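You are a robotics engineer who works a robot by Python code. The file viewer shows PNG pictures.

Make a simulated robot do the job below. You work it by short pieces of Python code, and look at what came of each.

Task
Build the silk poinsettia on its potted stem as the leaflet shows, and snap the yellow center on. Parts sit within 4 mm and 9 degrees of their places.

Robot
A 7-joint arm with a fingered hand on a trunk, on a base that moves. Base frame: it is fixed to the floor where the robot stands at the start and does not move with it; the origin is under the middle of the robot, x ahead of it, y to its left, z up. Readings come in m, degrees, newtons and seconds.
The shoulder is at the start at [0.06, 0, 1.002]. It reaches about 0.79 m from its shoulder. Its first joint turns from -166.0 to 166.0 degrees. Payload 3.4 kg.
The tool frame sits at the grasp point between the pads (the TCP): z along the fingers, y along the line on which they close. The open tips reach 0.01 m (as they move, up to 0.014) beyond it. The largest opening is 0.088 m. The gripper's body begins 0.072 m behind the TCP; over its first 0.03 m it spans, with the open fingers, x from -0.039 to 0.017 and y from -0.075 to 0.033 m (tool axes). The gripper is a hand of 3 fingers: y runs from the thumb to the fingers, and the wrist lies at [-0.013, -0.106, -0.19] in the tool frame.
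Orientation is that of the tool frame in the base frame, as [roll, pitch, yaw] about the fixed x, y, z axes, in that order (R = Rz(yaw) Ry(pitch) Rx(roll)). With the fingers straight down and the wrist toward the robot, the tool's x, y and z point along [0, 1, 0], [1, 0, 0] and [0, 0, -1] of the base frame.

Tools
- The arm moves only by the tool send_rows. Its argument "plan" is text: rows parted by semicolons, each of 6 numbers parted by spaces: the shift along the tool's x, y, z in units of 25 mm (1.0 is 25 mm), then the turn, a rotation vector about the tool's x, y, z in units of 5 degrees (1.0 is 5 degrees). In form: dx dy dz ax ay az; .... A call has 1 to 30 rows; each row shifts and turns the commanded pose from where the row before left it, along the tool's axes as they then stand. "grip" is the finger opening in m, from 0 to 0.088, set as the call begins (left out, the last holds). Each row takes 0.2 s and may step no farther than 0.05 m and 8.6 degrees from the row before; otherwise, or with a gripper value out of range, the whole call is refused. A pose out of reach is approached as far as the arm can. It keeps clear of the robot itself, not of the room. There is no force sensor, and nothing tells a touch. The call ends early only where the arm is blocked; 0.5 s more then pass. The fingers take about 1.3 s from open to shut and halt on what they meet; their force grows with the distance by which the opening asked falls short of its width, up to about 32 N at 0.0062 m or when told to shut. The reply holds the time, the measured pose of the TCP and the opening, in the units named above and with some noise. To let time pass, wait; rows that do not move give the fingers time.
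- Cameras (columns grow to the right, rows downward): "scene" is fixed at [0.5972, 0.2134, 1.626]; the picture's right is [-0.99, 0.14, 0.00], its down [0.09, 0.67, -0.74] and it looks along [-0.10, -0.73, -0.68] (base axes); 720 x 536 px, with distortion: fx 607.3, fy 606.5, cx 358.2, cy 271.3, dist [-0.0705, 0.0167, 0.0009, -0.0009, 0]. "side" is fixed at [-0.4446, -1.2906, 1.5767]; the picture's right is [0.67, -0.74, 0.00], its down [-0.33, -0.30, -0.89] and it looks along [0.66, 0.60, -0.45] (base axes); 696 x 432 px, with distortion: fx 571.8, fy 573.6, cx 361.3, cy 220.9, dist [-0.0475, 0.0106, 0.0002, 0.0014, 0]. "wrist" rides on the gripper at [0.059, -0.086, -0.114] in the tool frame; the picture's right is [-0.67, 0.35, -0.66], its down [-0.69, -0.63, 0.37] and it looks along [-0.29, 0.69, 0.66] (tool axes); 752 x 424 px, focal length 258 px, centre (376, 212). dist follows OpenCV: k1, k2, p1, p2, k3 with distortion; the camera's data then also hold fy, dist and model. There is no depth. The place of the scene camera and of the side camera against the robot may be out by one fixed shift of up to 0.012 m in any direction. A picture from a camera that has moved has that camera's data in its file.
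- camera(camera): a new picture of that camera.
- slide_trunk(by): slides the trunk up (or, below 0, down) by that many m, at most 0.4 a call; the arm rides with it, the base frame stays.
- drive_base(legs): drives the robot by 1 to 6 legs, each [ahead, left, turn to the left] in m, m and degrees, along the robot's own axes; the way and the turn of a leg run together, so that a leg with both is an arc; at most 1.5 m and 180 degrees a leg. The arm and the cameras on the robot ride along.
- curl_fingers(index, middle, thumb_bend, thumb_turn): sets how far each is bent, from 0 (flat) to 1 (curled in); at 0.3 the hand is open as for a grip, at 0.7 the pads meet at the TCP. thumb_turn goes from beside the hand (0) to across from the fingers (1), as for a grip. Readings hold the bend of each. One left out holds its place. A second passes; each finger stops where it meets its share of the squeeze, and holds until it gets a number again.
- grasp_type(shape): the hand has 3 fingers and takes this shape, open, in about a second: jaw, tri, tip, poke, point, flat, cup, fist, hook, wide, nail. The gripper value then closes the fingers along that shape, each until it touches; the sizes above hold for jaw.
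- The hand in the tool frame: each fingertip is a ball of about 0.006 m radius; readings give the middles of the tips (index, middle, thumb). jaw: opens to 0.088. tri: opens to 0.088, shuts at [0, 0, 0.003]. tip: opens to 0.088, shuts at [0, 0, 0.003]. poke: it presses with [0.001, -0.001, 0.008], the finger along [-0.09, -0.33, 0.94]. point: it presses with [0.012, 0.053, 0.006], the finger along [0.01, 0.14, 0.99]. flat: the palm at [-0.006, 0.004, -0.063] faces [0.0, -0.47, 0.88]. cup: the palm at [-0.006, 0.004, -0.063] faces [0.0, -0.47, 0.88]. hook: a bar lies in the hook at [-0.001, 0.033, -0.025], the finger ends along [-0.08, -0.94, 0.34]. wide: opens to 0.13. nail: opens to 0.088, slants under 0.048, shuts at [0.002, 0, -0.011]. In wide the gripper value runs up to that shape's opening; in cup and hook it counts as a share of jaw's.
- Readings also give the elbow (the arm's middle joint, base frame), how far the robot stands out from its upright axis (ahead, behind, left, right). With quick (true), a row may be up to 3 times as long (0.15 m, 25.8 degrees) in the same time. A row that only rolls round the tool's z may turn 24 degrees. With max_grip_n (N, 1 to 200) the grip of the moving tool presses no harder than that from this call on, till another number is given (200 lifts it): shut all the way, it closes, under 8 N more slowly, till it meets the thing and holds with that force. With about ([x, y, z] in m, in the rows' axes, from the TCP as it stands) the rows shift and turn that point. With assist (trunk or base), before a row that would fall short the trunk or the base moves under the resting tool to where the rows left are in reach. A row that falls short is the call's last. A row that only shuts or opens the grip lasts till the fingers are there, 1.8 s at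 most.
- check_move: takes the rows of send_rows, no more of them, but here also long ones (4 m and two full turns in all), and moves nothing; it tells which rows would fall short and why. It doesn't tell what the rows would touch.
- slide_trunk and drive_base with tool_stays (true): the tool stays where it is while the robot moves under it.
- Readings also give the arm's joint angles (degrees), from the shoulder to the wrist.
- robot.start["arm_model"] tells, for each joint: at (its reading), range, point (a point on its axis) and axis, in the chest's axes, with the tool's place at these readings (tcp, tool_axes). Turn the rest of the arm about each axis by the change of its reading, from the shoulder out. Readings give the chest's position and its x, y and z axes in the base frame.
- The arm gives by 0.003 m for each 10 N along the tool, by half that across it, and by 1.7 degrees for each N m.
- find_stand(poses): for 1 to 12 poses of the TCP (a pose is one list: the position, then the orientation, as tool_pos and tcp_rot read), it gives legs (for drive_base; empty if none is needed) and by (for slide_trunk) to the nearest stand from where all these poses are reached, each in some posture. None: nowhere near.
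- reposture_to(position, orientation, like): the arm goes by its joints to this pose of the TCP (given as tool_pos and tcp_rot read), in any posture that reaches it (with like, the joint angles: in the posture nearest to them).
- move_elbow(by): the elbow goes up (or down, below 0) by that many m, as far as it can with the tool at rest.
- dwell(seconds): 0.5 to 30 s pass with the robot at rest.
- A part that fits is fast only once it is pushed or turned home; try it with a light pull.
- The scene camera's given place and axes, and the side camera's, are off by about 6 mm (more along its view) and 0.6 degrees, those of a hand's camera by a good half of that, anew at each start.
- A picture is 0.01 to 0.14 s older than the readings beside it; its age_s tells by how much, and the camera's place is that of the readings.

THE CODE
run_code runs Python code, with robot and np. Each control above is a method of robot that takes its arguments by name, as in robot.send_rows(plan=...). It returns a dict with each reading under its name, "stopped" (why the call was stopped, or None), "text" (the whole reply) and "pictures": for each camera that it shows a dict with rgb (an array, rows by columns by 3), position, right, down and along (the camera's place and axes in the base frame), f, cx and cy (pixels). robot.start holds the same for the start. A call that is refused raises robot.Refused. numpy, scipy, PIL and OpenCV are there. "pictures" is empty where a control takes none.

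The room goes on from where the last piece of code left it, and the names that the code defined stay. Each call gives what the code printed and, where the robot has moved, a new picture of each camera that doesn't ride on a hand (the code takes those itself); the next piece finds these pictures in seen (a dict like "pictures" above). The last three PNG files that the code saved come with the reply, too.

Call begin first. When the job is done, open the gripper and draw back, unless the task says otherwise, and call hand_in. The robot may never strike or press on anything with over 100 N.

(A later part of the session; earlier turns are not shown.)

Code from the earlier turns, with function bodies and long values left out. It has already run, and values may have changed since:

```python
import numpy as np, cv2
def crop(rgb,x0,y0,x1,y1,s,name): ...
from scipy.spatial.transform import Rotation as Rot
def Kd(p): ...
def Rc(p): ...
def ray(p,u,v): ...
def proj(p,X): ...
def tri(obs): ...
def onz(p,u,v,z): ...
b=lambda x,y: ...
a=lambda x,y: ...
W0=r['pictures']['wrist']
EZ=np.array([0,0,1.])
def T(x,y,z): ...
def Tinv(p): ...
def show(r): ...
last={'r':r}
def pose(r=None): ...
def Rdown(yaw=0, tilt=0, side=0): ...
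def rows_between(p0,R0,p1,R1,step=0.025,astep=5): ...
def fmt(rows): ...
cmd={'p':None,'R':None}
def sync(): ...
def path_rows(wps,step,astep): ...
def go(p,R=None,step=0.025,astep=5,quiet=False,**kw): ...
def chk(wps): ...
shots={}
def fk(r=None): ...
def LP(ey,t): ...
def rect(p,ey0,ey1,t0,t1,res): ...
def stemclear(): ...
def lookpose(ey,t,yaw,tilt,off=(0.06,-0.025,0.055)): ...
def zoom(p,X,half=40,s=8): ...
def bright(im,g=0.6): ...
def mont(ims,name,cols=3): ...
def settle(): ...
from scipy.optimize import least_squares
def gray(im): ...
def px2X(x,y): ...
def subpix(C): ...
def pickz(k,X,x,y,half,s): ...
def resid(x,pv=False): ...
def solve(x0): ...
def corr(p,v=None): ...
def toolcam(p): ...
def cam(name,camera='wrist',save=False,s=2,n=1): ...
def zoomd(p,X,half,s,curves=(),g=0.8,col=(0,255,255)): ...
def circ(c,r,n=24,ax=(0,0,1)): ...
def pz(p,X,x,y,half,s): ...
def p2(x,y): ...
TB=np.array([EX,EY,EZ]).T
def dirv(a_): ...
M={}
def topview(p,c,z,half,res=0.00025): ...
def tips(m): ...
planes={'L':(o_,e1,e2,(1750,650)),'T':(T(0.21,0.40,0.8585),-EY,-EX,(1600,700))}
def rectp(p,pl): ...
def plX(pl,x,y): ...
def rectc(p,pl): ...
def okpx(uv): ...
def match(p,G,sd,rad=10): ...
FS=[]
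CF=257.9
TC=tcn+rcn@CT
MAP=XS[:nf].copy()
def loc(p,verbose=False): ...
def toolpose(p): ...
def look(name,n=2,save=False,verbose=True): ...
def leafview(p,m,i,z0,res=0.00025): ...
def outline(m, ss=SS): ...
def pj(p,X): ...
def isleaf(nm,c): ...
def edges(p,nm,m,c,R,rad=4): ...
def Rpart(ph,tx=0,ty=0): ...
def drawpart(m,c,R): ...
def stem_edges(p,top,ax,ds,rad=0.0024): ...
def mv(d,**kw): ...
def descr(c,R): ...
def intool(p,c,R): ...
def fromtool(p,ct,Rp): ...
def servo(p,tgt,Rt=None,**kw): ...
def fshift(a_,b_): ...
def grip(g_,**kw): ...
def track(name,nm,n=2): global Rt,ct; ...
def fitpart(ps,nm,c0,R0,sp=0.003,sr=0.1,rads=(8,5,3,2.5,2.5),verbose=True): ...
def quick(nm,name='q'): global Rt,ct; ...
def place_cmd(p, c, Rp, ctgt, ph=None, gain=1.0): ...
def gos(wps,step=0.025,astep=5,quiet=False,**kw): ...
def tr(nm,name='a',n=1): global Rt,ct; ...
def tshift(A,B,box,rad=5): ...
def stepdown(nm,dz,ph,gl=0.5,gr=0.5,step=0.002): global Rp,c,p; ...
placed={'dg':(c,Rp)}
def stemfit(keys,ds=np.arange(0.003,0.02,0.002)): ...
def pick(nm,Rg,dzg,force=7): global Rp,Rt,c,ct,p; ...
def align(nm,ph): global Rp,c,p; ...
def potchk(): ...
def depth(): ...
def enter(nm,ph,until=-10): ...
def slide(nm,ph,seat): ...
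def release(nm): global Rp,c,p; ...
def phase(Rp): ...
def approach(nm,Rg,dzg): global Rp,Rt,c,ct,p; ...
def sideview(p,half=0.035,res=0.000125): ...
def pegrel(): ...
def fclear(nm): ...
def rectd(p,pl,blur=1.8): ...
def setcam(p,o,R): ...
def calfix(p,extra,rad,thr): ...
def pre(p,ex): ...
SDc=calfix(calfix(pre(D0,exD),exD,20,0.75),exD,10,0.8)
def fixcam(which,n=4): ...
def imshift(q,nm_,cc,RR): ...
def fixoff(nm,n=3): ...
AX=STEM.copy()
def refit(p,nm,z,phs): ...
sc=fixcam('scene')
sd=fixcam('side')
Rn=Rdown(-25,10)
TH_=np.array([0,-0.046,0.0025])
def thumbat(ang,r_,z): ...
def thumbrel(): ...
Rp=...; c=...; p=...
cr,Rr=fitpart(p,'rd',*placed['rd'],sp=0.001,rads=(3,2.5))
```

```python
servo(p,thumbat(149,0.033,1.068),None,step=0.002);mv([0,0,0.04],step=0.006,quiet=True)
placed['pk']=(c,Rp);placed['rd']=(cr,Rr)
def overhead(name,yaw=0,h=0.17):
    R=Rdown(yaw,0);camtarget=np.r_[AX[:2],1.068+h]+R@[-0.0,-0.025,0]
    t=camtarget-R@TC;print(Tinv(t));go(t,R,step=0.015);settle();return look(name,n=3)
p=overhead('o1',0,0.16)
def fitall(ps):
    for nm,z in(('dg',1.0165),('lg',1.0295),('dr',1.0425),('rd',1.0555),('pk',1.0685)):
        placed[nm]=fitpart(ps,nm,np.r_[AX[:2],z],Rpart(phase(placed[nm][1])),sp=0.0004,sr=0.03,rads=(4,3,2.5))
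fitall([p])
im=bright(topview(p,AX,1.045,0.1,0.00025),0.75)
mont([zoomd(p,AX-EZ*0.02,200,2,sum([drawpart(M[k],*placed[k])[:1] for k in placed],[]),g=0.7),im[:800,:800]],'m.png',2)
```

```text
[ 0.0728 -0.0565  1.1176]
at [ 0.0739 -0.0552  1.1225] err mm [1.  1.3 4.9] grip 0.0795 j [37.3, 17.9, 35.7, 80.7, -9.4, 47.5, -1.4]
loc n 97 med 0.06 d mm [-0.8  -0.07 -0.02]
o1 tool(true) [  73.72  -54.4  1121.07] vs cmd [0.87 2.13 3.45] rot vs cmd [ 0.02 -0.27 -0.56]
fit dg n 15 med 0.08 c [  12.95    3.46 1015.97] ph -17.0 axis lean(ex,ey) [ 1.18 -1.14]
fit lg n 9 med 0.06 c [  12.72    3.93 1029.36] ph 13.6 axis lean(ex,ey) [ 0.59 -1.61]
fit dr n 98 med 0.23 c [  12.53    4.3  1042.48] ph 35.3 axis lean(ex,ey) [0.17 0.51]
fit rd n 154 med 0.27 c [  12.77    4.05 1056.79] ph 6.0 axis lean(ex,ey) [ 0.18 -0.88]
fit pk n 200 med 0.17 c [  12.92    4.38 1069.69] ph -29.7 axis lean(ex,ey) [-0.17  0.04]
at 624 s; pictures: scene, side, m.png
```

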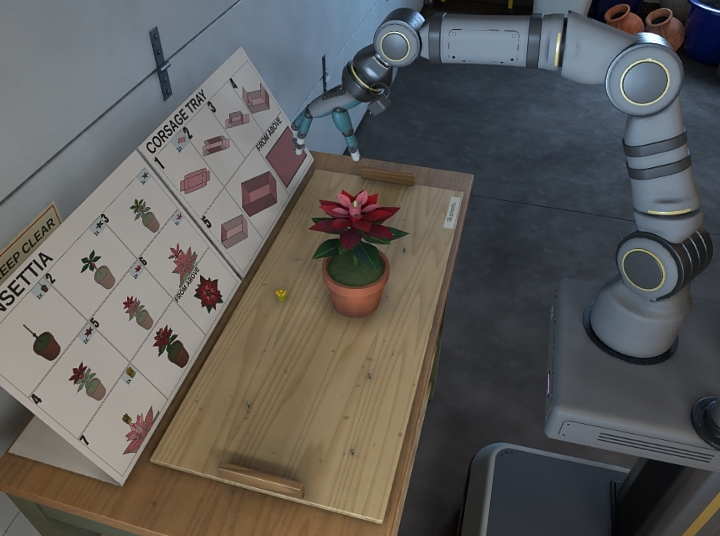

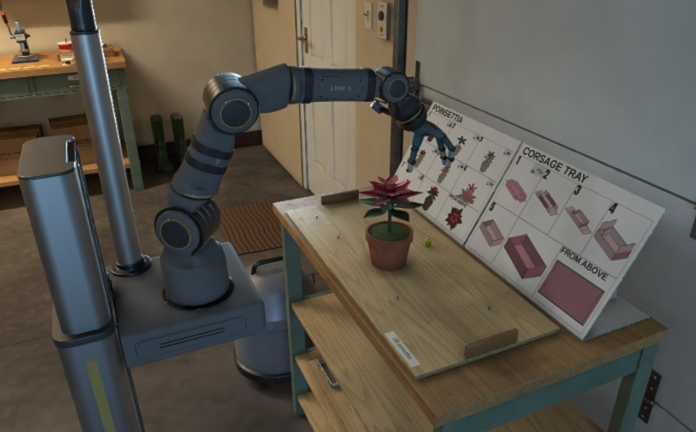

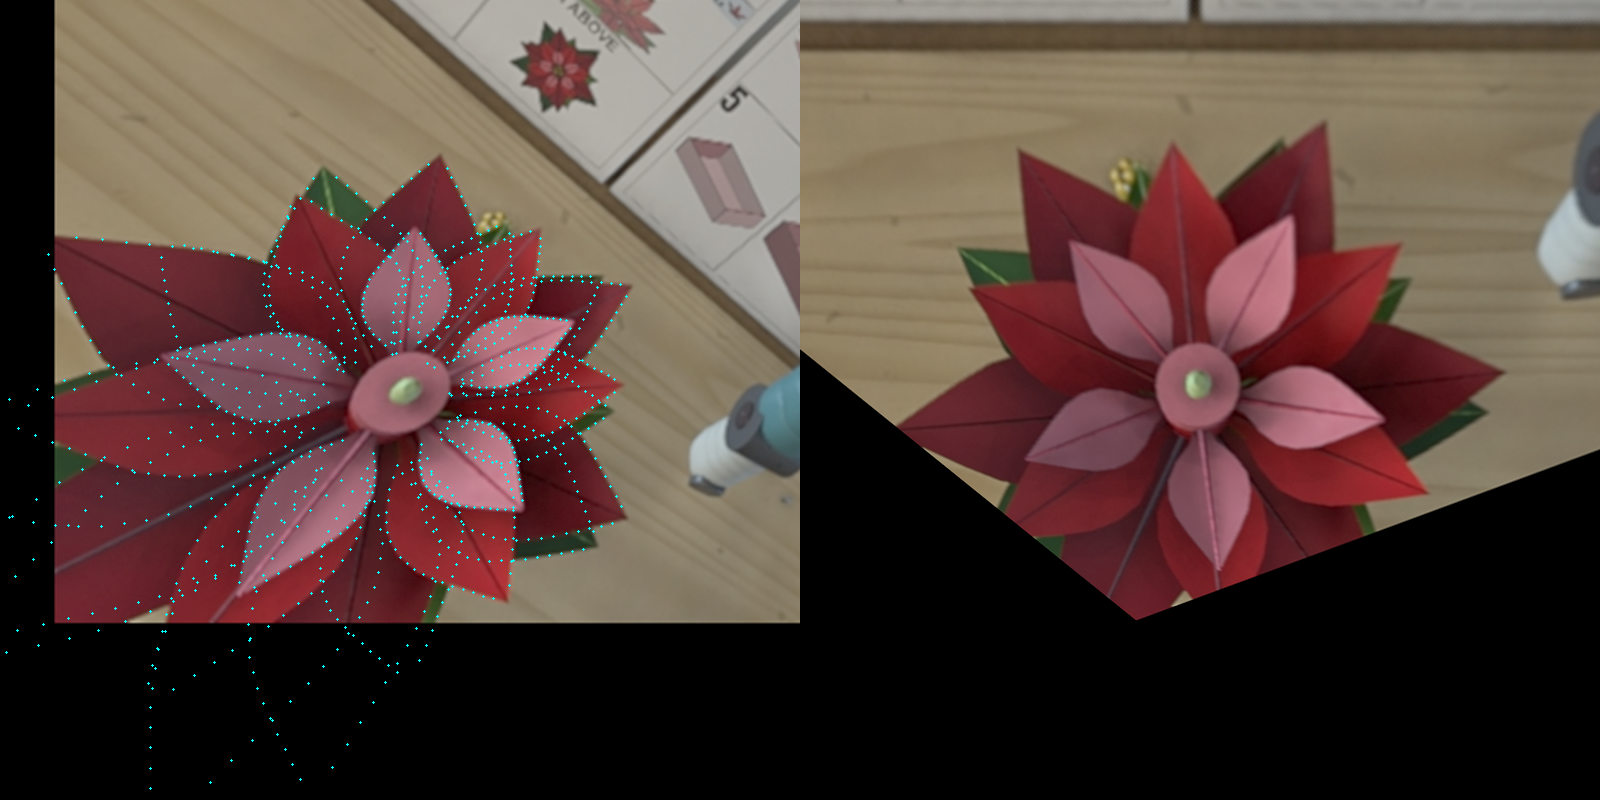

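```python
Rn=Rdown(-15,22)
go(thumbat(160,0.047,1.10)-TB@[0.001,0.002,0.003],Rn,step=0.012,astep=3);settle();p=look('n0')
t,R=toolpose(p);print([(Tinv(t+R@np.array(x))-Tinv(AX))*1000 for x in last['r']['fingertips']])
servo(p,thumbat(160,0.047,1.072),Rn,step=0.004);p=look('n0')
servo(p,thumbat(160,0.047,1.0575),Rn,step=0.002);p=look('n0')
t,R=toolpose(p);print([(Tinv(t+R@np.array(x))-Tinv(AX))*1000 for x in last['r']['fingertips']])
cr,Rr=fitpart(p,'rd',*placed['rd'],sp=0.001,rads=(3,2.5));r0=phase(Rr);print(thumbrel())
for i in range(12):
    err=8.7-phase(Rr)
    if err<0.6: break
    ang=thumbrel()[0]+(1.6 if abs(phase(Rr)-r0)<0.3 else min(1.6,max(0.8,err*0.8)))
    servo(p,thumbat(ang,0.047,1.0565),None,step=0.0007);p=look('n1',verbose=False);cr,Rr=fitpart(p,'rd',cr,Rr,sp=0.001,rads=(4,2.5,2.5));print(np.round(thumbrel(),1))
placed['rd']=(cr,Rr)
servo(p,thumbat(160,0.049,1.057),None,step=0.002);mv([0,0,0.04],step=0.006,quiet=True);settle();p=look('n2');fitall([p]);potchk()
```

```text
at [0.0093 0.009  1.1208] err mm [1.4 2.2 4.3] grip 0.0795 j [44.5, -16.9, 46.5, 120.7, -27.6, 16.6, 45.7]
loc n 112 med 0.06 d mm [-1.13  0.31 -1.06]
n0 tool(true) [   8.41   10.22 1120.91] vs cmd [0.53 3.49 4.36] rot vs cmd [-0.1  -0.33 -0.54]
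[array([39.5759,  1.6141, 58.5849]), array([ 35.1918, -11.5936,  60.2524]), array([-45.6271,  17.9325,  24.5645])]
loc n 100 med 0.05 d mm [-0.42 -0.03 -0.2 ]
n0 tool(true) [   8.23    8.28 1091.85] vs cmd [-0.11  3.04  4.66] rot vs cmd [ 0.03 -0.   -0.61]
loc n 95 med 0.05 d mm [-0.31 -0.15  0.94]
n0 tool(true) [   9.28    9.17 1076.82] vs cmd [0.29 3.48 4.43] rot vs cmd [ 0.26 -0.29 -0.63]
[array([40.5063,  0.879 , 14.4294]), array([ 36.2437, -12.3774,  16.0254]), array([-44.8629,  16.6201, -19.4323])]
fit rd n 132 med 0.28 c [  12.17    4.49 1056.31] ph 6.1 axis lean(ex,ey) [-0.01  0.03]
(np.float64(159.17342022209954), np.float64(46.70747351940834), np.float64(1057.114769669847))
fit rd n 132 med 0.23 c [  12.13    4.39 1056.07] ph 6.2 axis lean(ex,ey) [-0.08 -0.02]
[ 161.    46.5 1056.6]
fit rd n 126 med 0.24 c [  12.39    4.27 1056.06] ph 6.1 axis lean(ex,ey) [-0.22 -0.1 ]
[ 162.3   47.7 1055.7]
fit rd n 116 med 0.21 c [  12.51    4.38 1055.77] ph 6.0 axis lean(ex,ey) [-0.17 -0.02]
[ 163.1   46.9 1056.4]
fit rd n 118 med 0.24 c [  12.74    4.18 1055.46] ph 6.2 axis lean(ex,ey) [-0.46 -0.17]
[ 166.2   47.3 1056.2]
fit rd n 120 med 0.25 c [  12.76    4.22 1055.46] ph 6.3 axis lean(ex,ey) [-0.52 -0.21]
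[ 166.2   47.3 1056.1]
fit rd n 121 med 0.27 c [  12.49    4.35 1055.7 ] ph 9.1 axis lean(ex,ey) [-0.31 -0.14]
[ 168.    46.4 1056.1]
loc n 109 med 0.04 d mm [-0.   -0.04 -1.18]
n2 tool(true) [   6.33    8.59 1116.12] vs cmd [-0.98  2.75  3.1 ] rot vs cmd [ 0.26 -0.35 -0.66]
fit dg n 62 med 0.15 c [  12.77    3.71 1015.4 ] ph -16.7 axis lean(ex,ey) [-0.   -0.27]
fit lg n 11 med 0.08 c [  12.77    3.73 1029.4 ] ph 13.5 axis lean(ex,ey) [0.11 0.07]
fit dr n 147 med 0.38 c [  11.8     4.51 1042.73] ph 36.3 axis lean(ex,ey) [ 0.32 -0.32]
fit rd n 164 med 0.32 c [  11.97    4.7  1056.28] ph 9.1 axis lean(ex,ey) [ 0.05 -0.13]
fit pk n 142 med 0.24 c [  12.68    4.57 1068.64] ph -26.9 axis lean(ex,ey) [-0.54  0.62]
    pot px: body [-0.03  0.04  1.  ] side [-0.02 -0.07  1.  ]
at 643 s; pictures: scene, side
```

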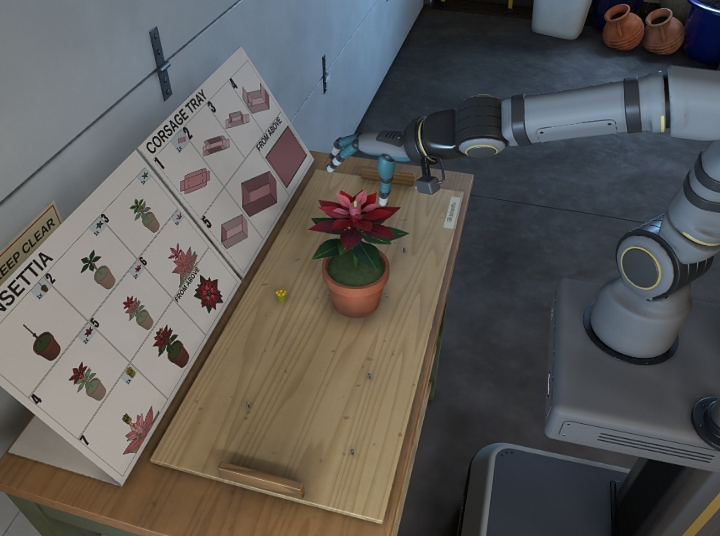

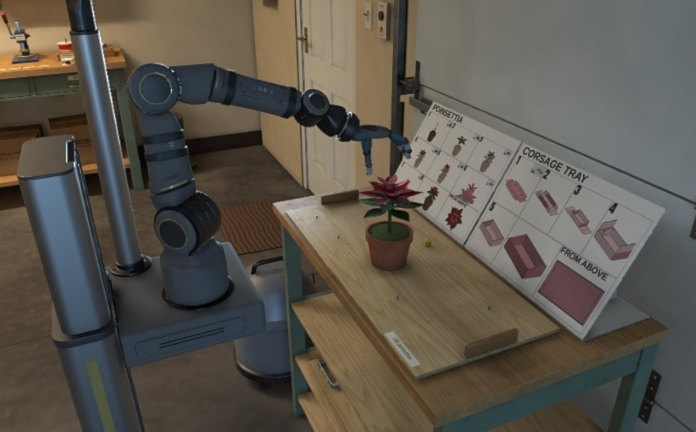

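```python
c,Rp=placed['pk'];Rn=Rdown(-25,10)
go(thumbat(152,0.031,1.098)-TB@[0.001,0.003,0.004],Rn,step=0.008,astep=3);settle();p=look('n0')
servo(p,thumbat(152,0.031,1.08),Rn,step=0.003);p=look('n0')
servo(p,thumbat(152,0.031,1.068),Rn,step=0.002);p=look('n0');c,Rp=fitpart(p,'pk',c,Rp,sp=0.001);r0=phase(Rp)
for i in range(12):
    err=phase(Rp)+30.0
    if err<0.8: break
    th=thumbrel()[0];ang=th-(2.5 if th>146 else 1.3)
    servo(p,thumbat(ang,0.031,1.0678),None,step=0.0007);p=look('n1',verbose=False);c,Rp=fitpart(p,'pk',c,Rp,sp=0.001);print(np.round(thumbrel(),1))
placed['pk']=(c,Rp)
servo(p,thumbat(149,0.033,1.068),None,step=0.002);mv([0,0,0.04],step=0.006,quiet=True);settle();p=look('n2');fitall([p]);potchk()
```

```text
at [ 0.0256 -0.0011  1.1096] err mm [0.6 2.8 5.2] grip 0.0795 j [49.4, -0.5, 57.2, 106.0, -39.0, 39.1, 56.8]
loc n 105 med 0.06 d mm [-0.99  1.44 -0.3 ]
n0 tool(true) [  24.89   -0.05 1108.61] vs cmd [-0.15  3.9   4.16] rot vs cmd [ 0.06 -0.36 -0.5 ]
loc n 97 med 0.06 d mm [-0.45  0.85  0.41]
n0 tool(true) [  26.8    -0.76 1089.98] vs cmd [0.6  4.1  3.68] rot vs cmd [-0.01 -0.26 -0.5 ]
loc n 96 med 0.06 d mm [-0.67 -0.09  0.01]
n0 tool(true) [  25.98   -1.63 1078.45] vs cmd [0.54 3.43 3.68] rot vs cmd [-0.09 -0.12 -0.5 ]
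fit pk n 137 med 0.27 c [  12.31    5.46 1069.75] ph -27.0 axis lean(ex,ey) [0.05 0.22]
fit pk n 133 med 0.26 c [  12.29    5.27 1069.5 ] ph -26.9 axis lean(ex,ey) [-0.04  0.24]
[ 151.5   30.7 1067.7]
fit pk n 134 med 0.26 c [  12.44    5.27 1069.38] ph -26.9 axis lean(ex,ey) [-0.22  0.31]
[ 148.7   31.8 1068.3]
fit pk n 133 med 0.26 c [  11.99    5.41 1069.9 ] ph -26.9 axis lean(ex,ey) [ 0.21 -0.03]
[ 147.    30.9 1067.7]
fit pk n 131 med 0.27 c [  12.52    5.1  1069.36] ph -26.9 axis lean(ex,ey) [-0.18  0.32]
[ 144.5   31.  1067.8]
fit pk n 134 med 0.24 c [  12.75    5.13 1069.07] ph -27.4 axis lean(ex,ey) [-0.39  0.52]
[ 142.2   31.2 1067.6]
fit pk n 135 med 0.23 c [  12.8     5.25 1069.31] ph -28.9 axis lean(ex,ey) [-0.33  0.53]
[ 140.2   31.3 1068.6]
fit pk n 134 med 0.22 c [  12.67    5.16 1069.36] ph -30.6 axis lean(ex,ey) [-0.19  0.43]
[ 139.8   30.5 1068.1]
loc n 110 med 0.06 d mm [-0.27  0.63  0.18]
n2 tool(true) [  24.9     2.81 1117.44] vs cmd [0.06 4.88 3.51] rot vs cmd [-0.09 -0.14 -0.5 ]
fit dg n 37 med 0.12 c [  12.43    4.08 1015.97] ph -17.0 axis lean(ex,ey) [ 0.33 -0.56]
fit lg n 2 med 0.19 c [  12.28    2.81 1029.63] ph 8.1 axis lean(ex,ey) [0.25 0.98]
fit dr n 118 med 0.38 c [  11.78    5.05 1043.62] ph 36.0 axis lean(ex,ey) [ 0.07 -0.59]
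fit rd n 160 med 0.25 c [  12.32    5.21 1056.98] ph 8.9 axis lean(ex,ey) [-0.1 -0.2]
fit pk n 155 med 0.17 c [  12.46    5.53 1070.03] ph -30.5 axis lean(ex,ey) [-0.08  0.66]
    pot px: body [-0.03  0.05  1.  ] side [-0.02 -0.06  1.  ]
at 662 s; pictures: scene, side
```

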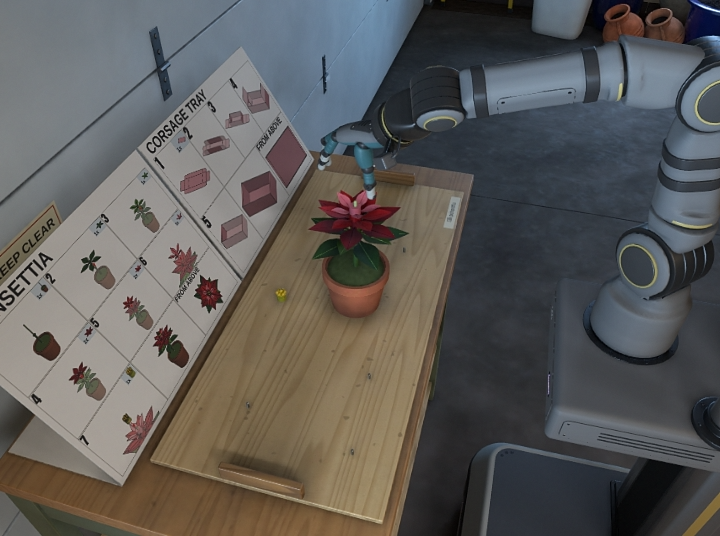

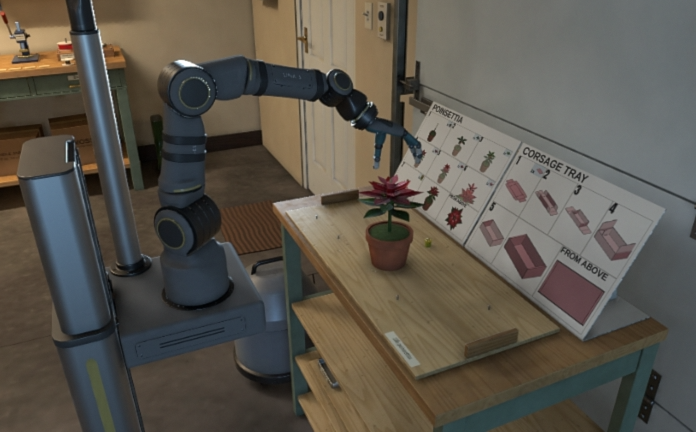

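```python
placed['lg']=(np.r_[AX[:2],1.0295],Rpart(13.5))
Y=T(0.139,0.034,0.870)
cand=[]
for k,q in shots.items():
    if 'R0' not in q: continue
    if (Y-q['position'])@q['along']<0.03: continue
    uv=proj(q,Y)[0]
    if okpx(uv): cand.append((np.linalg.norm(Y-q['position']),k,uv.round()))
cand.sort();print(cand[:16])
ks=['c6','g0','c0','c1','g2','s3','s1','s0']
mont([zoomd(shots[k],Y,20,10,[circ(Y-EZ*0.0113,0.007),circ(Y,0.007)],g=0.8) for k in ks],'m.png',4)
```

```text
[(np.float64(0.34844769682724674), 'lg0', array([269.,  27.])), (np.float64(0.3528615514424942), 'g0', array([497., 376.])), (np.float64(0.35684366346153984), 'n1', array([226., 236.])), (np.float64(0.3578049233200722), 'n0', array([222., 231.])), (np.float64(0.35831118384669575), 'a', array([175., 173.])), (np.float64(0.3631761713680914), 'k5', array([490., 320.])), (np.float64(0.3632961992228521), 'k4', array([490., 320.])), (np.float64(0.36739036656054874), 'r0', array([299., 181.])), (np.float64(0.36955636272387515), 'c2', array([390., 401.])), (np.float64(0.37878293624292275), 's3', array([206., 249.])), (np.float64(0.37951062048286643), 'c6', array([401., 152.])), (np.float64(0.3836290329920482), 'r1', array([294., 188.])), (np.float64(0.39109235184788393), 'a1', array([242., 203.])), (np.float64(0.3920772403904082), 'o1', array([218., 227.])), (np.float64(0.39253171605550824), 'n2', array([214., 245.])), (np.float64(0.39303120262380425), 's2', array([206., 202.]))]
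at 662 s; pictures: m.png
```

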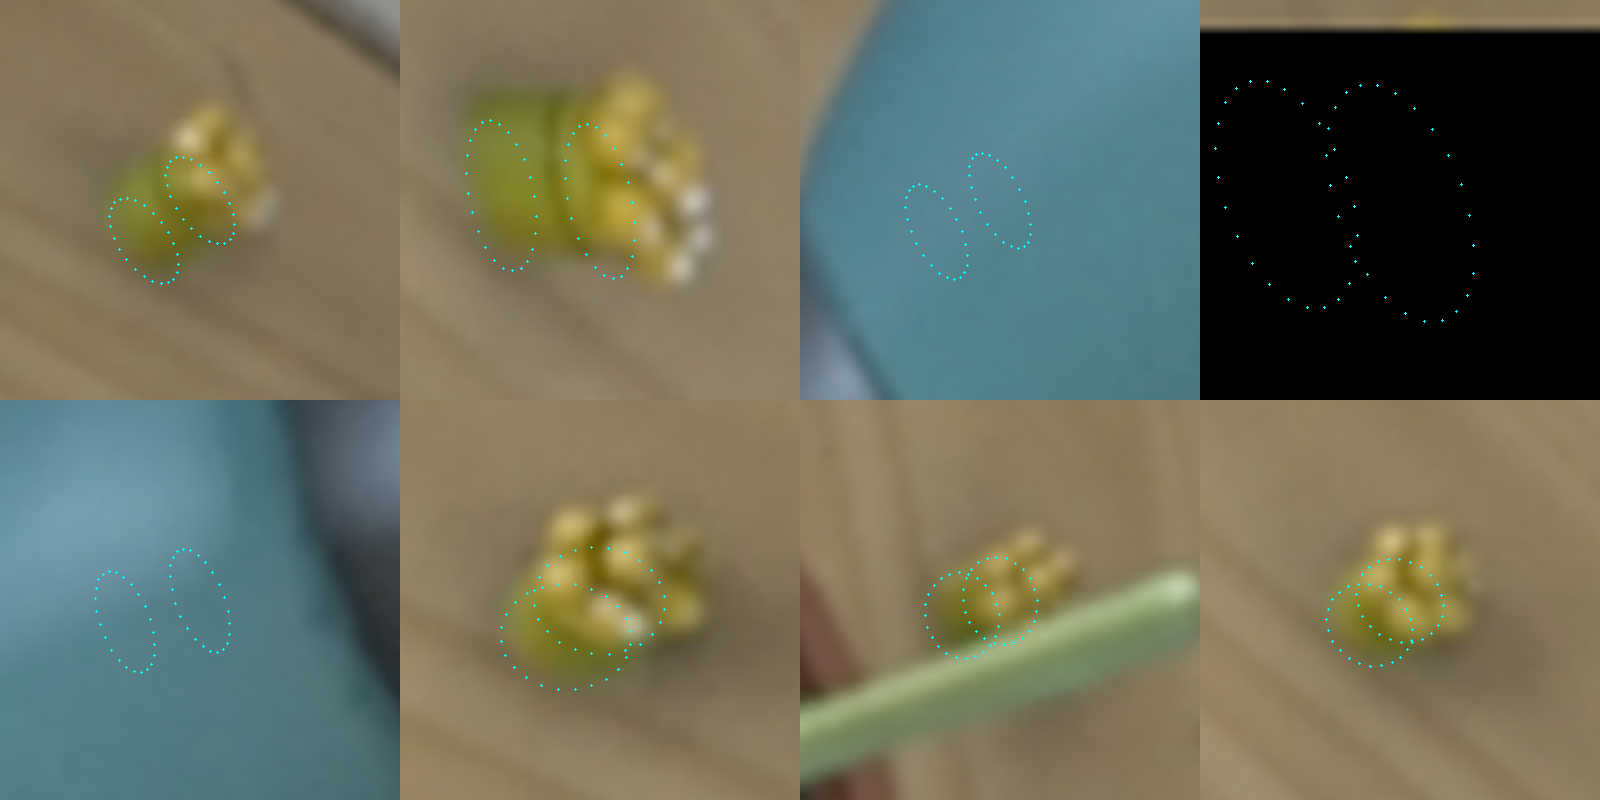

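```python
mv([0,0,0.04],quiet=True);go(T(-0.16,0.05,1.2),Rdown(-10))
for n_,(u,v) in {'wand':(105,338),'hose':(228,310),'vacbase_l':(236,368),'vacbase_f':(275,381)}.items(): print(n_,Tinv(onz(SDc,u,v,0.03)))
print('vac handle',Tinv([0.6779,0.177,0.508]))
for n_,(u,v) in {'vb1':(160,205),'vb2':(120,178),'vb3':(205,196)}.items(): print(n_,Tinv(onz(W0,u,v,0.08)))
for n_,(a_,b_) in {'shelf1':((216,219),(292,303)),'shelf2':((200,238),(296,360))}.items(): print(n_,Tinv(tri([(W0,*a_),(SDc,*b_)])[0]))
print(last['r']['stands out'],Tinv(np.r_[last['r']['robot x, y, heading'][:2],0]))
```

```text
at [-0.1592  0.0522  1.2059] err mm [0.8 2.2 5.9] grip 0.0795 j [25.4, -38.5, 23.4, 112.4, 9.6, 66.3, 7.9]
wand [-0.7267  1.1684  0.03  ]
hose [-0.1939  1.154   0.03  ]
vacbase_l [-0.2575  0.7511  0.03  ]
vacbase_f [-0.1381  0.6156  0.03  ]
vac handle [-0.1102  0.7271  0.508 ]
vb1 [-0.1938  0.5956  0.08  ]
vb2 [-0.2619  0.7307  0.08  ]
vb3 [-0.0369  0.5879  0.08  ]
shelf1 [-0.1664  0.3549  0.546 ]
shelf2 [-0.1572  0.3713  0.3106]
[0.405, 0.28, 0.265, 0.273] [-0.5029 -0.0052  0.    ]
at 666 s; pictures: scene, side
```

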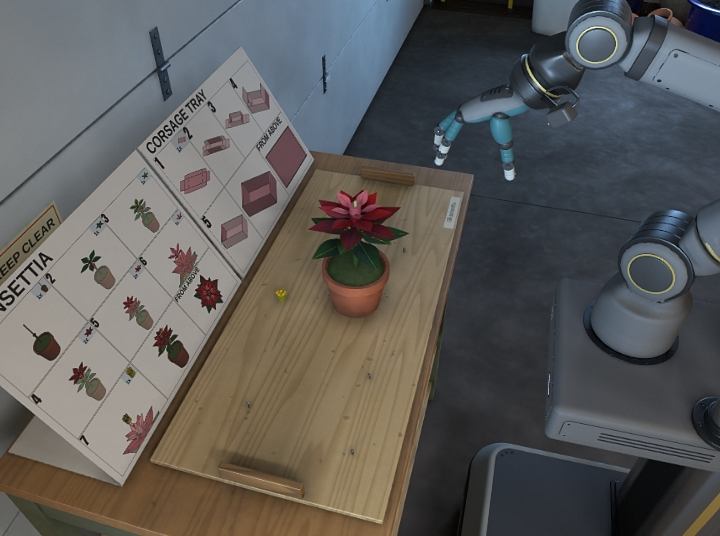

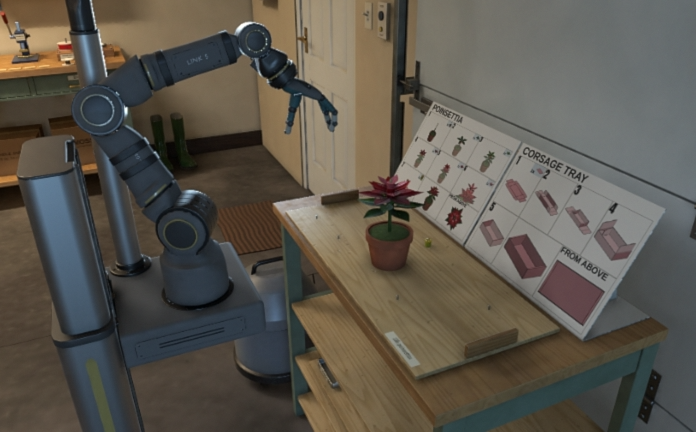

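```python
r=robot.drive_base(legs=[[0,0.19,0],[0.02,0,0]]);last['r']=r;show(r);sync();print(Tinv(cmd['p']),Tinv(np.r_[r['robot x, y, heading'][:2],0]))
go(T(0.05,0.2,1.15),Rdown(-30));settle()
def loc(p,verbose=False,sw=1.0):
    G={pl:rectp(p,pl) for pl in planes};o=[(i,match(p,G[sd[0]],sd,rad=LR)) for i,sd in enumerate(FS)];o=[a_ for a_ in o if a_[1] is not None]
    if len(o)<8: print('loc: few',len(o));return p
    X=MAP[[a_[0] for a_ in o]];U=np.array([a_[1] for a_ in o]);R=Rc(p)
    def f(v):
        Xc=(X-p['position']-v[3:])@(R@Rot.from_rotvec(v[:3]).as_matrix())
        return np.r_[(Xc[:,:2]/Xc[:,2:]*CF+[376,212]-U).ravel(),v[:3]/0.0006*0.12*LW,v[3:]/0.0007*0.12*LW]
    s=least_squares(f,np.zeros(6),loss='soft_l1',f_scale=0.15,x_scale=0.001)
    R0=R;R=R@Rot.from_rotvec(s.x[:3]).as_matrix();q=dict(p);q.update(position=p['position']+s.x[3:],right=R[:,0],down=R[:,1],along=R[:,2])
    if verbose: print('loc n',len(o),'med',np.median(abs(s.fun)).round(2),'d mm',(TB.T@s.x[3:]*1000).round(2),'rot',np.degrees(TB.T@R0@s.x[:3]).round(2))
    return q
LR=24;LW=0.1
p=look('v1',save=True);print(fk())
```

```text
{'stopped': None, 'time_s': 668.2, 'tool_pos': [0.4587, -0.2571, 1.205], 'tcp_rot': [179.6, -0.1, 56.5], 'grip_width': 0.0795, 'joint angles': [25.3, -38.6, 23.3, 112.5, 9.7, 66.3, 8.0], 'robot x, y, heading': [0.1233, -0.1771, -22.9], 'stands out': [0.403, 0.273, 0.265, 0.27], 'chest position': [0.1189, -0.1769, 1.0681]}
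[-0.1415  0.2418  1.205 ] [-0.4814  0.1838  0.    ]
at [0.0511 0.1991 1.1502] err mm [ 1.1 -0.9  0.2] grip 0.0795 j [37.7, 11.6, 53.4, 85.4, -38.4, 63.1, 53.4]
loc n 135 med 0.07 d mm [-0.88  0.12 -0.24] rot [ 0.04  0.09 -0.05]
v1 tool(true) [  49.77  199.53 1149.55] vs cmd [-0.23 -0.47 -0.45] rot vs cmd [-0.2  -0.07  0.02]
[[-0.4238  0.1814  0.9142]
 [-0.4237  0.1815  1.0677]
 [-0.4111  0.1719  1.1443]
 [-0.3493  0.1594  1.3186]
 [-0.251   0.1816  1.3482]
 [-0.048   0.2393  1.3395]
 [-0.0115  0.218   1.2835]
 [ 0.05    0.1966  1.1497]]
at 672 s; pictures: scene, side, v1.png
```

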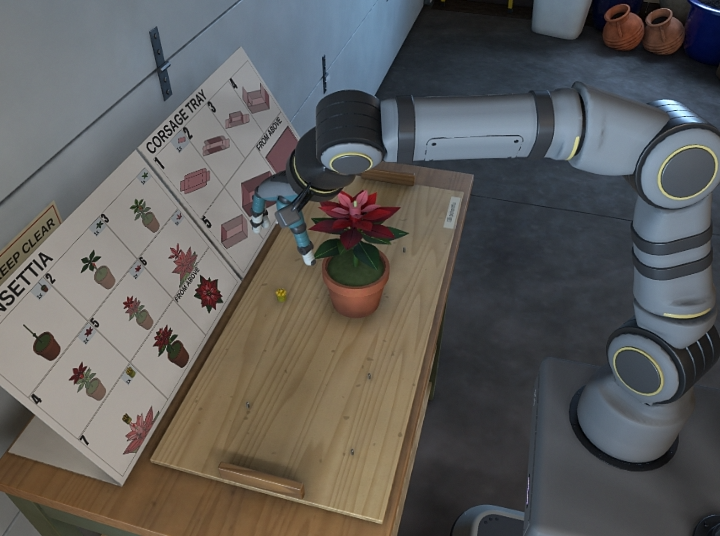

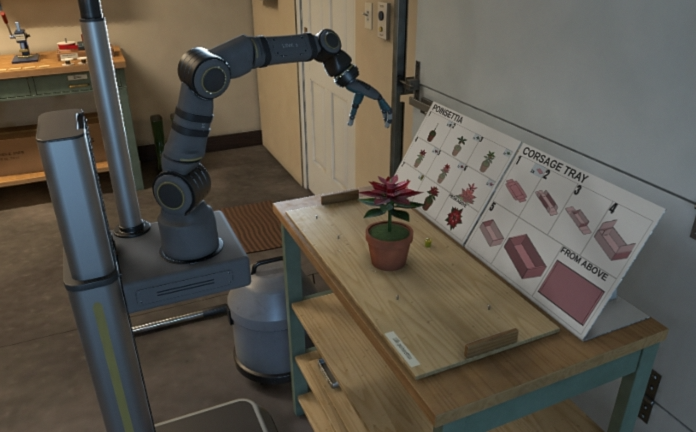

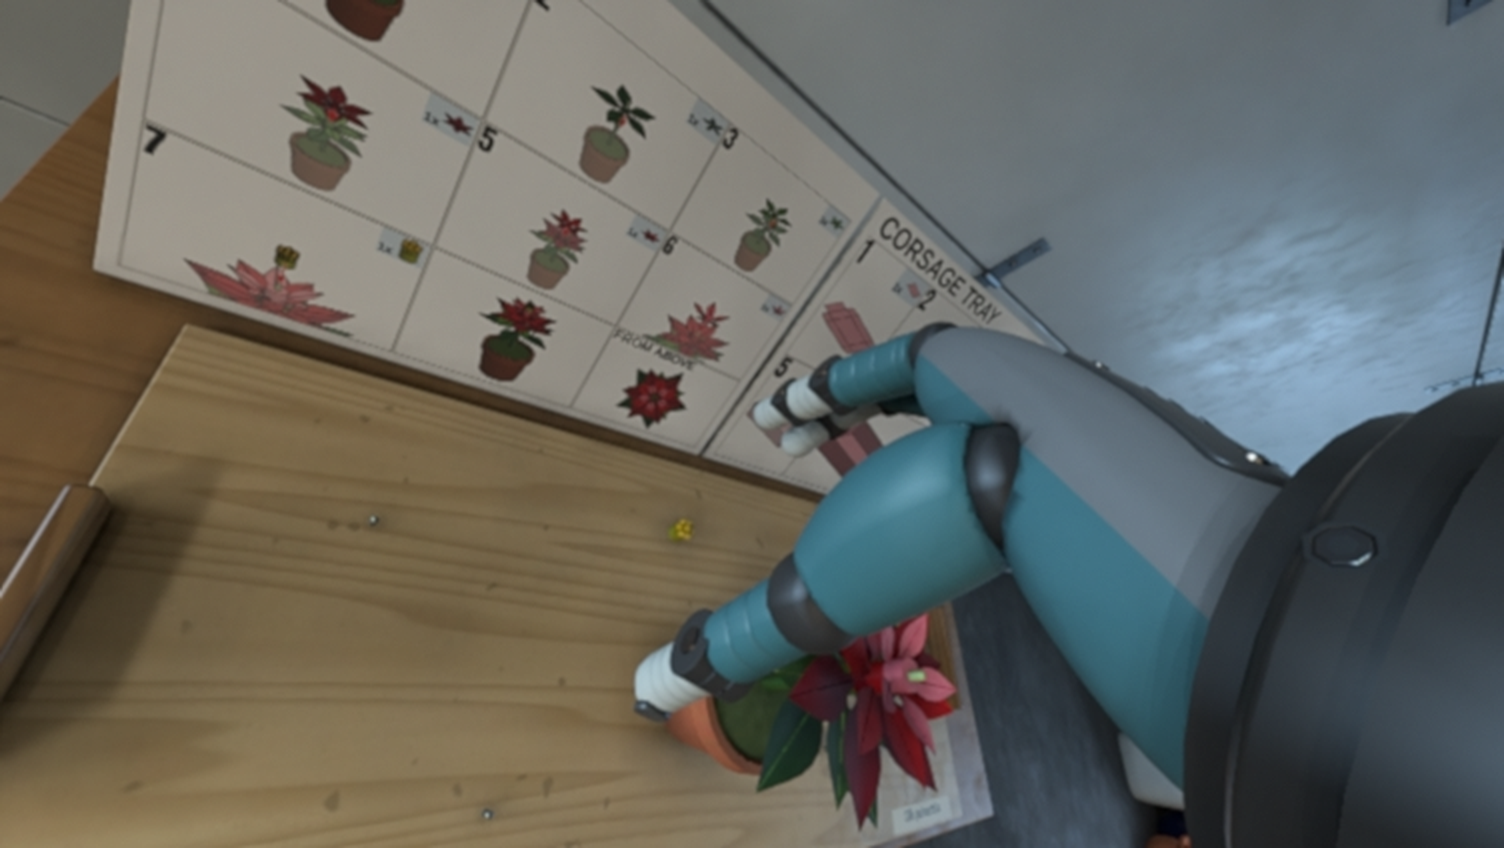

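```python
LR=10;LW=0.7
def plantclear():
    P=fk();out=[];a0=Tinv(AX)
    for i,rad in ((3,0.05),(4,0.045),(5,0.052),(6,0.035)):
        best=9
        for s_ in np.linspace(0,1 if i<6 else 0.6,20):
            x=P[i]*(1-s_)+P[i+1]*s_;dr_=max(0,np.hypot(*(x-a0)[:2])-0.089);dz=max(0,x[2]-1.08,0.998-x[2]);best=min(best,np.hypot(dr_,dz)-rad)
        out.append(round(best,3))
    return out
Y=T(0.1412,0.0345,0.8587);Rg=Rdown(-88,0)
wps=[(T(0.10,0.17,1.05),Rdown(-70)),(T(0.14,0.14,0.93),Rg),(Y+EZ*0.05,Rg),(Y+EZ*0.011,Rg)]
chk(wps)
go(*wps[0],grip=0.045);print(plantclear(),fk()[3:7])
go(*wps[1],step=0.015);print(plantclear(),fk()[3:7]);settle();p=look('y0',n=3)
go(T(0.141,0.085,0.915),Rg,step=0.01);print(plantclear(),fk()[3:7]);settle();p=look('y1',n=3,save=True)
```

```text
every row is in reach
fingertips at the last pose, as now bent (base frame): [[0.626, -0.605, 0.867], [0.613, -0.6, 0.867], [0.653, -0.516, 0.868]]
at [0.1    0.1685 1.0499] err mm [ 0.  -1.5 -0.1] grip 0.0445 j [14.4, 38.3, 39.1, 67.8, -60.5, 84.7, 96.7]
[np.float64(0.192), np.float64(0.179), np.float64(0.12), np.float64(0.079)] [[-0.2412  0.1582  1.2553]
 [-0.1407  0.1845  1.2715]
 [ 0.0528  0.2632  1.2398]
 [ 0.0668  0.2234  1.1839]]
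at [0.1391 0.14   0.9295] err mm [-0.9  0.  -0.5] grip 0.0445 j [5.8, 62.2, 29.2, 46.0, -62.0, 87.4, 108.6]
[np.float64(0.096), np.float64(0.091), np.float64(0.087), np.float64(0.078)] [[-0.1783  0.1749  1.1623]
 [-0.0743  0.1883  1.169 ]
 [ 0.1235  0.244   1.1198]
 [ 0.1247  0.2019  1.0638]]
loc n 38 med 0.13 d mm [ 0.95 -0.68  0.3 ] rot [ 0.06  0.01 -0.03]
y0 tool(true) [138.86 141.24 929.47] vs cmd [-1.14  1.24 -0.53] rot vs cmd [ 0.05  0.27 -0.04]
at [0.1398 0.0849 0.9151] err mm [-1.2 -0.1  0.1] grip 0.0445 j [12.7, 62.6, 30.1, 48.6, -64.3, 82.7, 106.2]
[np.float64(0.066), np.float64(0.049), np.float64(0.042), np.float64(0.042)] [[-0.1782  0.1466  1.1609]
 [-0.0732  0.1503  1.1629]
 [ 0.1266  0.1879  1.1053]
 [ 0.1277  0.1458  1.0493]]
loc n 27 med 0.18 d mm [0.97 0.16 0.39] rot [-0.22 -0.07 -0.1 ]
y1 tool(true) [140.15  84.97 913.72] vs cmd [-0.85 -0.03 -1.28] rot vs cmd [-0.06  0.24 -0.02]
at 679 s; pictures: scene, side, y1.png
```

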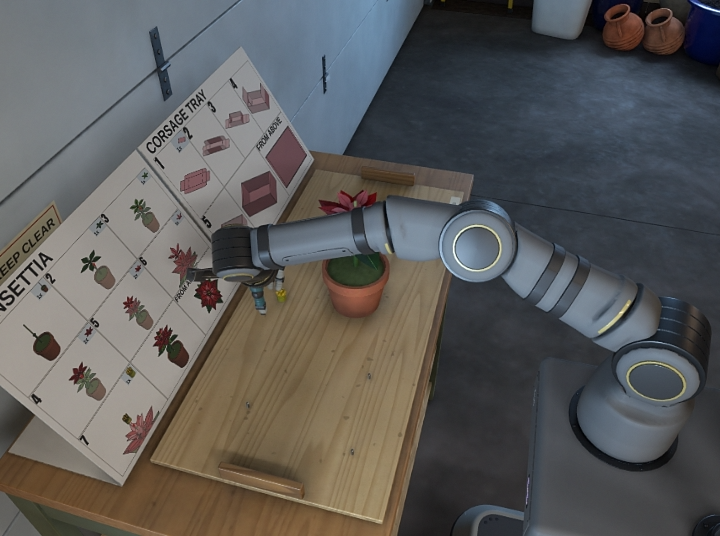

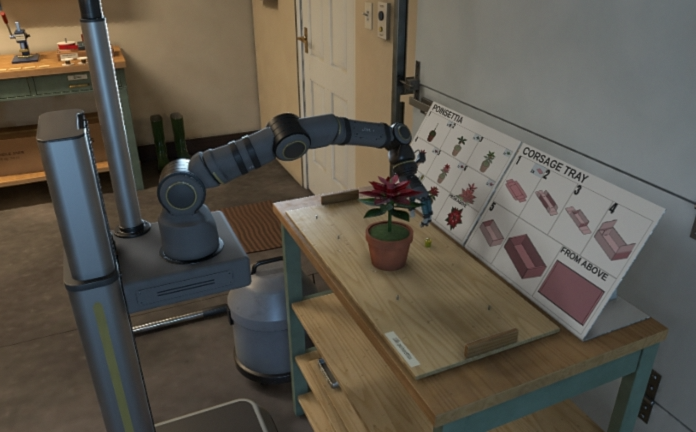

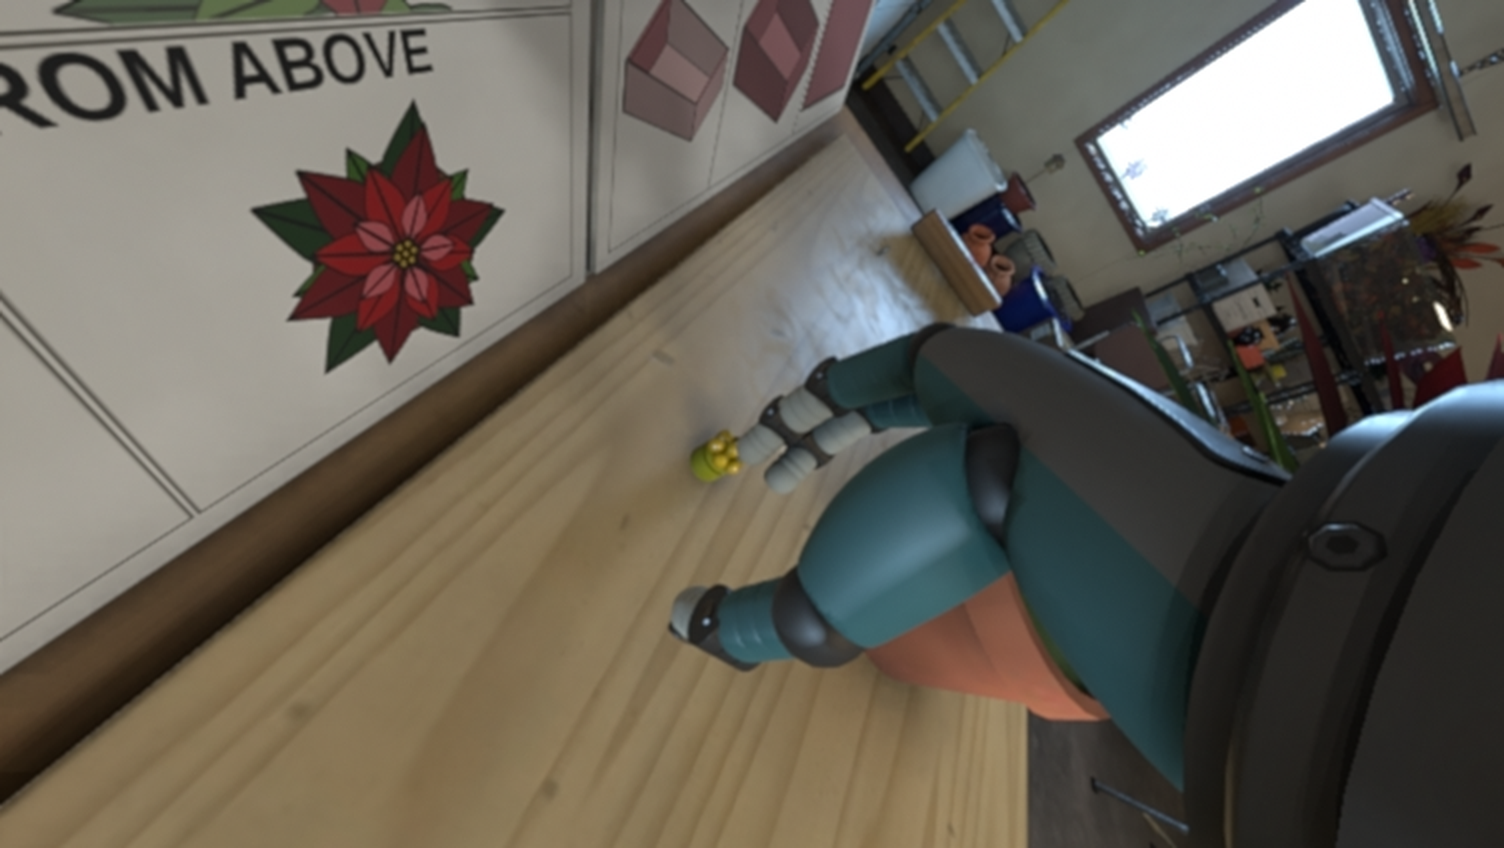

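```python
import inspect, time
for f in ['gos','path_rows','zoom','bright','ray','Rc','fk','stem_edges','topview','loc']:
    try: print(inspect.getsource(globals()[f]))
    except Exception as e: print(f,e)
p=look('y2',n=3,save=True)
sc=fixcam('scene');sd=fixcam('side')
ims=[zoomd(shots[k],Y+EZ*0.01,30,8) for k in ['y0','y1','y2']]+[zoomd(sc,Y+EZ*0.01,15,16),zoomd(sd,Y+EZ*0.01,15,16)]
mont(ims,'m.png',3)
print(Tinv(Y),Tinv(AX))
```

```text
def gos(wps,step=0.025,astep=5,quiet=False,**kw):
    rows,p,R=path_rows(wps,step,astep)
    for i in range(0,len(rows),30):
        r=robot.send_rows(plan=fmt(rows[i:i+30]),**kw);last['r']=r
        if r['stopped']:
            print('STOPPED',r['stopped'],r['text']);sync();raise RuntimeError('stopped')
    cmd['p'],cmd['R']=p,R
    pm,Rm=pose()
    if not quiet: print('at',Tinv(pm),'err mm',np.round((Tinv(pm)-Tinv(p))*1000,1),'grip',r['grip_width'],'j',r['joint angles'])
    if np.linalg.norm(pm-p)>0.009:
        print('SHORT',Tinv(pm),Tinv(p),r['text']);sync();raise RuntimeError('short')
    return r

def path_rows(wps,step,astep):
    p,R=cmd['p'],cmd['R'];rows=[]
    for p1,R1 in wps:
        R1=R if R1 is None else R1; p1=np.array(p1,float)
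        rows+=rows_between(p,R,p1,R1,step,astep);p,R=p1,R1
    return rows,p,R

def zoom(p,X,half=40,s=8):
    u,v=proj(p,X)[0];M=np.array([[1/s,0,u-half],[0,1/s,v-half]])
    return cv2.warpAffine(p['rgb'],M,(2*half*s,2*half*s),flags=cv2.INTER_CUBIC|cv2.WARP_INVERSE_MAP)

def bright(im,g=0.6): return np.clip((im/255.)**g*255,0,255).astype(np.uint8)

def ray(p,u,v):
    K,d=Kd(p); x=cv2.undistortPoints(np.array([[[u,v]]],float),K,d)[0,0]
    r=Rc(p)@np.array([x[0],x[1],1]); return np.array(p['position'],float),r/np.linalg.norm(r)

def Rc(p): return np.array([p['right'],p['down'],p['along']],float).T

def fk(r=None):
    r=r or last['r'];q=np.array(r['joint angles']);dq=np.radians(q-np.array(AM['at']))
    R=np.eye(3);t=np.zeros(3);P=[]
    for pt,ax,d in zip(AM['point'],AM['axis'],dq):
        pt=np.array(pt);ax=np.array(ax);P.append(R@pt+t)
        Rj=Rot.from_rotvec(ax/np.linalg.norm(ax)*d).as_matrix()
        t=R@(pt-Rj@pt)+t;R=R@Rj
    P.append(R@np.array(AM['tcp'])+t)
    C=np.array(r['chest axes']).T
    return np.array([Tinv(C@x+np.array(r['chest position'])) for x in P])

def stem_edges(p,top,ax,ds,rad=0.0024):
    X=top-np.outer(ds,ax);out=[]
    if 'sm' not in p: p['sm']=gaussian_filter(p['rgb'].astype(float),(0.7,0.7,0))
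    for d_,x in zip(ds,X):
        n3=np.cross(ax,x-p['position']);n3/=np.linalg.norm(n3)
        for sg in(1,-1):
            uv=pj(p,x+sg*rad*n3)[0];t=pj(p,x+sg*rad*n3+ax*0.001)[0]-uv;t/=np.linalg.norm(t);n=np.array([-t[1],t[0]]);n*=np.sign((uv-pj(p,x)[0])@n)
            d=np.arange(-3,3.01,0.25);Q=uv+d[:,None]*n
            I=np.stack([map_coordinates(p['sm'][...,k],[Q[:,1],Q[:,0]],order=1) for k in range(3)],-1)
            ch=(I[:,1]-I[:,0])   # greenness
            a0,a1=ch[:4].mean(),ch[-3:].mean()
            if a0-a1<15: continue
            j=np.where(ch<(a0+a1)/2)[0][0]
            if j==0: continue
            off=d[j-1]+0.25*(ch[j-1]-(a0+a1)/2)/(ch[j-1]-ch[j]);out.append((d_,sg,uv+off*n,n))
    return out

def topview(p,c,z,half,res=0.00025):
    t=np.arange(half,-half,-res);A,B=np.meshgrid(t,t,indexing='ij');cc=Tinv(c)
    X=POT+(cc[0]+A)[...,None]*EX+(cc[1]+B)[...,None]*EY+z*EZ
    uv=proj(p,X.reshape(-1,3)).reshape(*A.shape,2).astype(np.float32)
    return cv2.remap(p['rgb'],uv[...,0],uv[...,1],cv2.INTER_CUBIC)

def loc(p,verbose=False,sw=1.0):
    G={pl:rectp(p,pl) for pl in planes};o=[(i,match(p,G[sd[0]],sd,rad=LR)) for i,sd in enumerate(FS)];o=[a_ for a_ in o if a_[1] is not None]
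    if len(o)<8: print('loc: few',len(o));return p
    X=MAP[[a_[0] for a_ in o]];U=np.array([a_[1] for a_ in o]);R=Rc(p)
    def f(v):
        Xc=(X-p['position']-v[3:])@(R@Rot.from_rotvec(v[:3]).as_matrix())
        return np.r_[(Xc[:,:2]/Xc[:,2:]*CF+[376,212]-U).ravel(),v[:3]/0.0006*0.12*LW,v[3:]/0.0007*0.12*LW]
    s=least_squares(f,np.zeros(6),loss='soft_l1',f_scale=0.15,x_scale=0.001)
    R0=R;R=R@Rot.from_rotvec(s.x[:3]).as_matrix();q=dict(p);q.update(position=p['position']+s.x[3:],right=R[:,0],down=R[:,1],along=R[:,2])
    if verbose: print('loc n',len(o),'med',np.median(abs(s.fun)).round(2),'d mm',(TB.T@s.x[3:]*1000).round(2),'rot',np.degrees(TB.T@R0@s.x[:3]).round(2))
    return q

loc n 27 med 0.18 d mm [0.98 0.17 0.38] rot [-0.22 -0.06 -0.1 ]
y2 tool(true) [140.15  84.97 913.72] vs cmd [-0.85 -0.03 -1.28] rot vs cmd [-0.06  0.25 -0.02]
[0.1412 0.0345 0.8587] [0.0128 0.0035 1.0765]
at 679 s; pictures: y2.png, m.png
```

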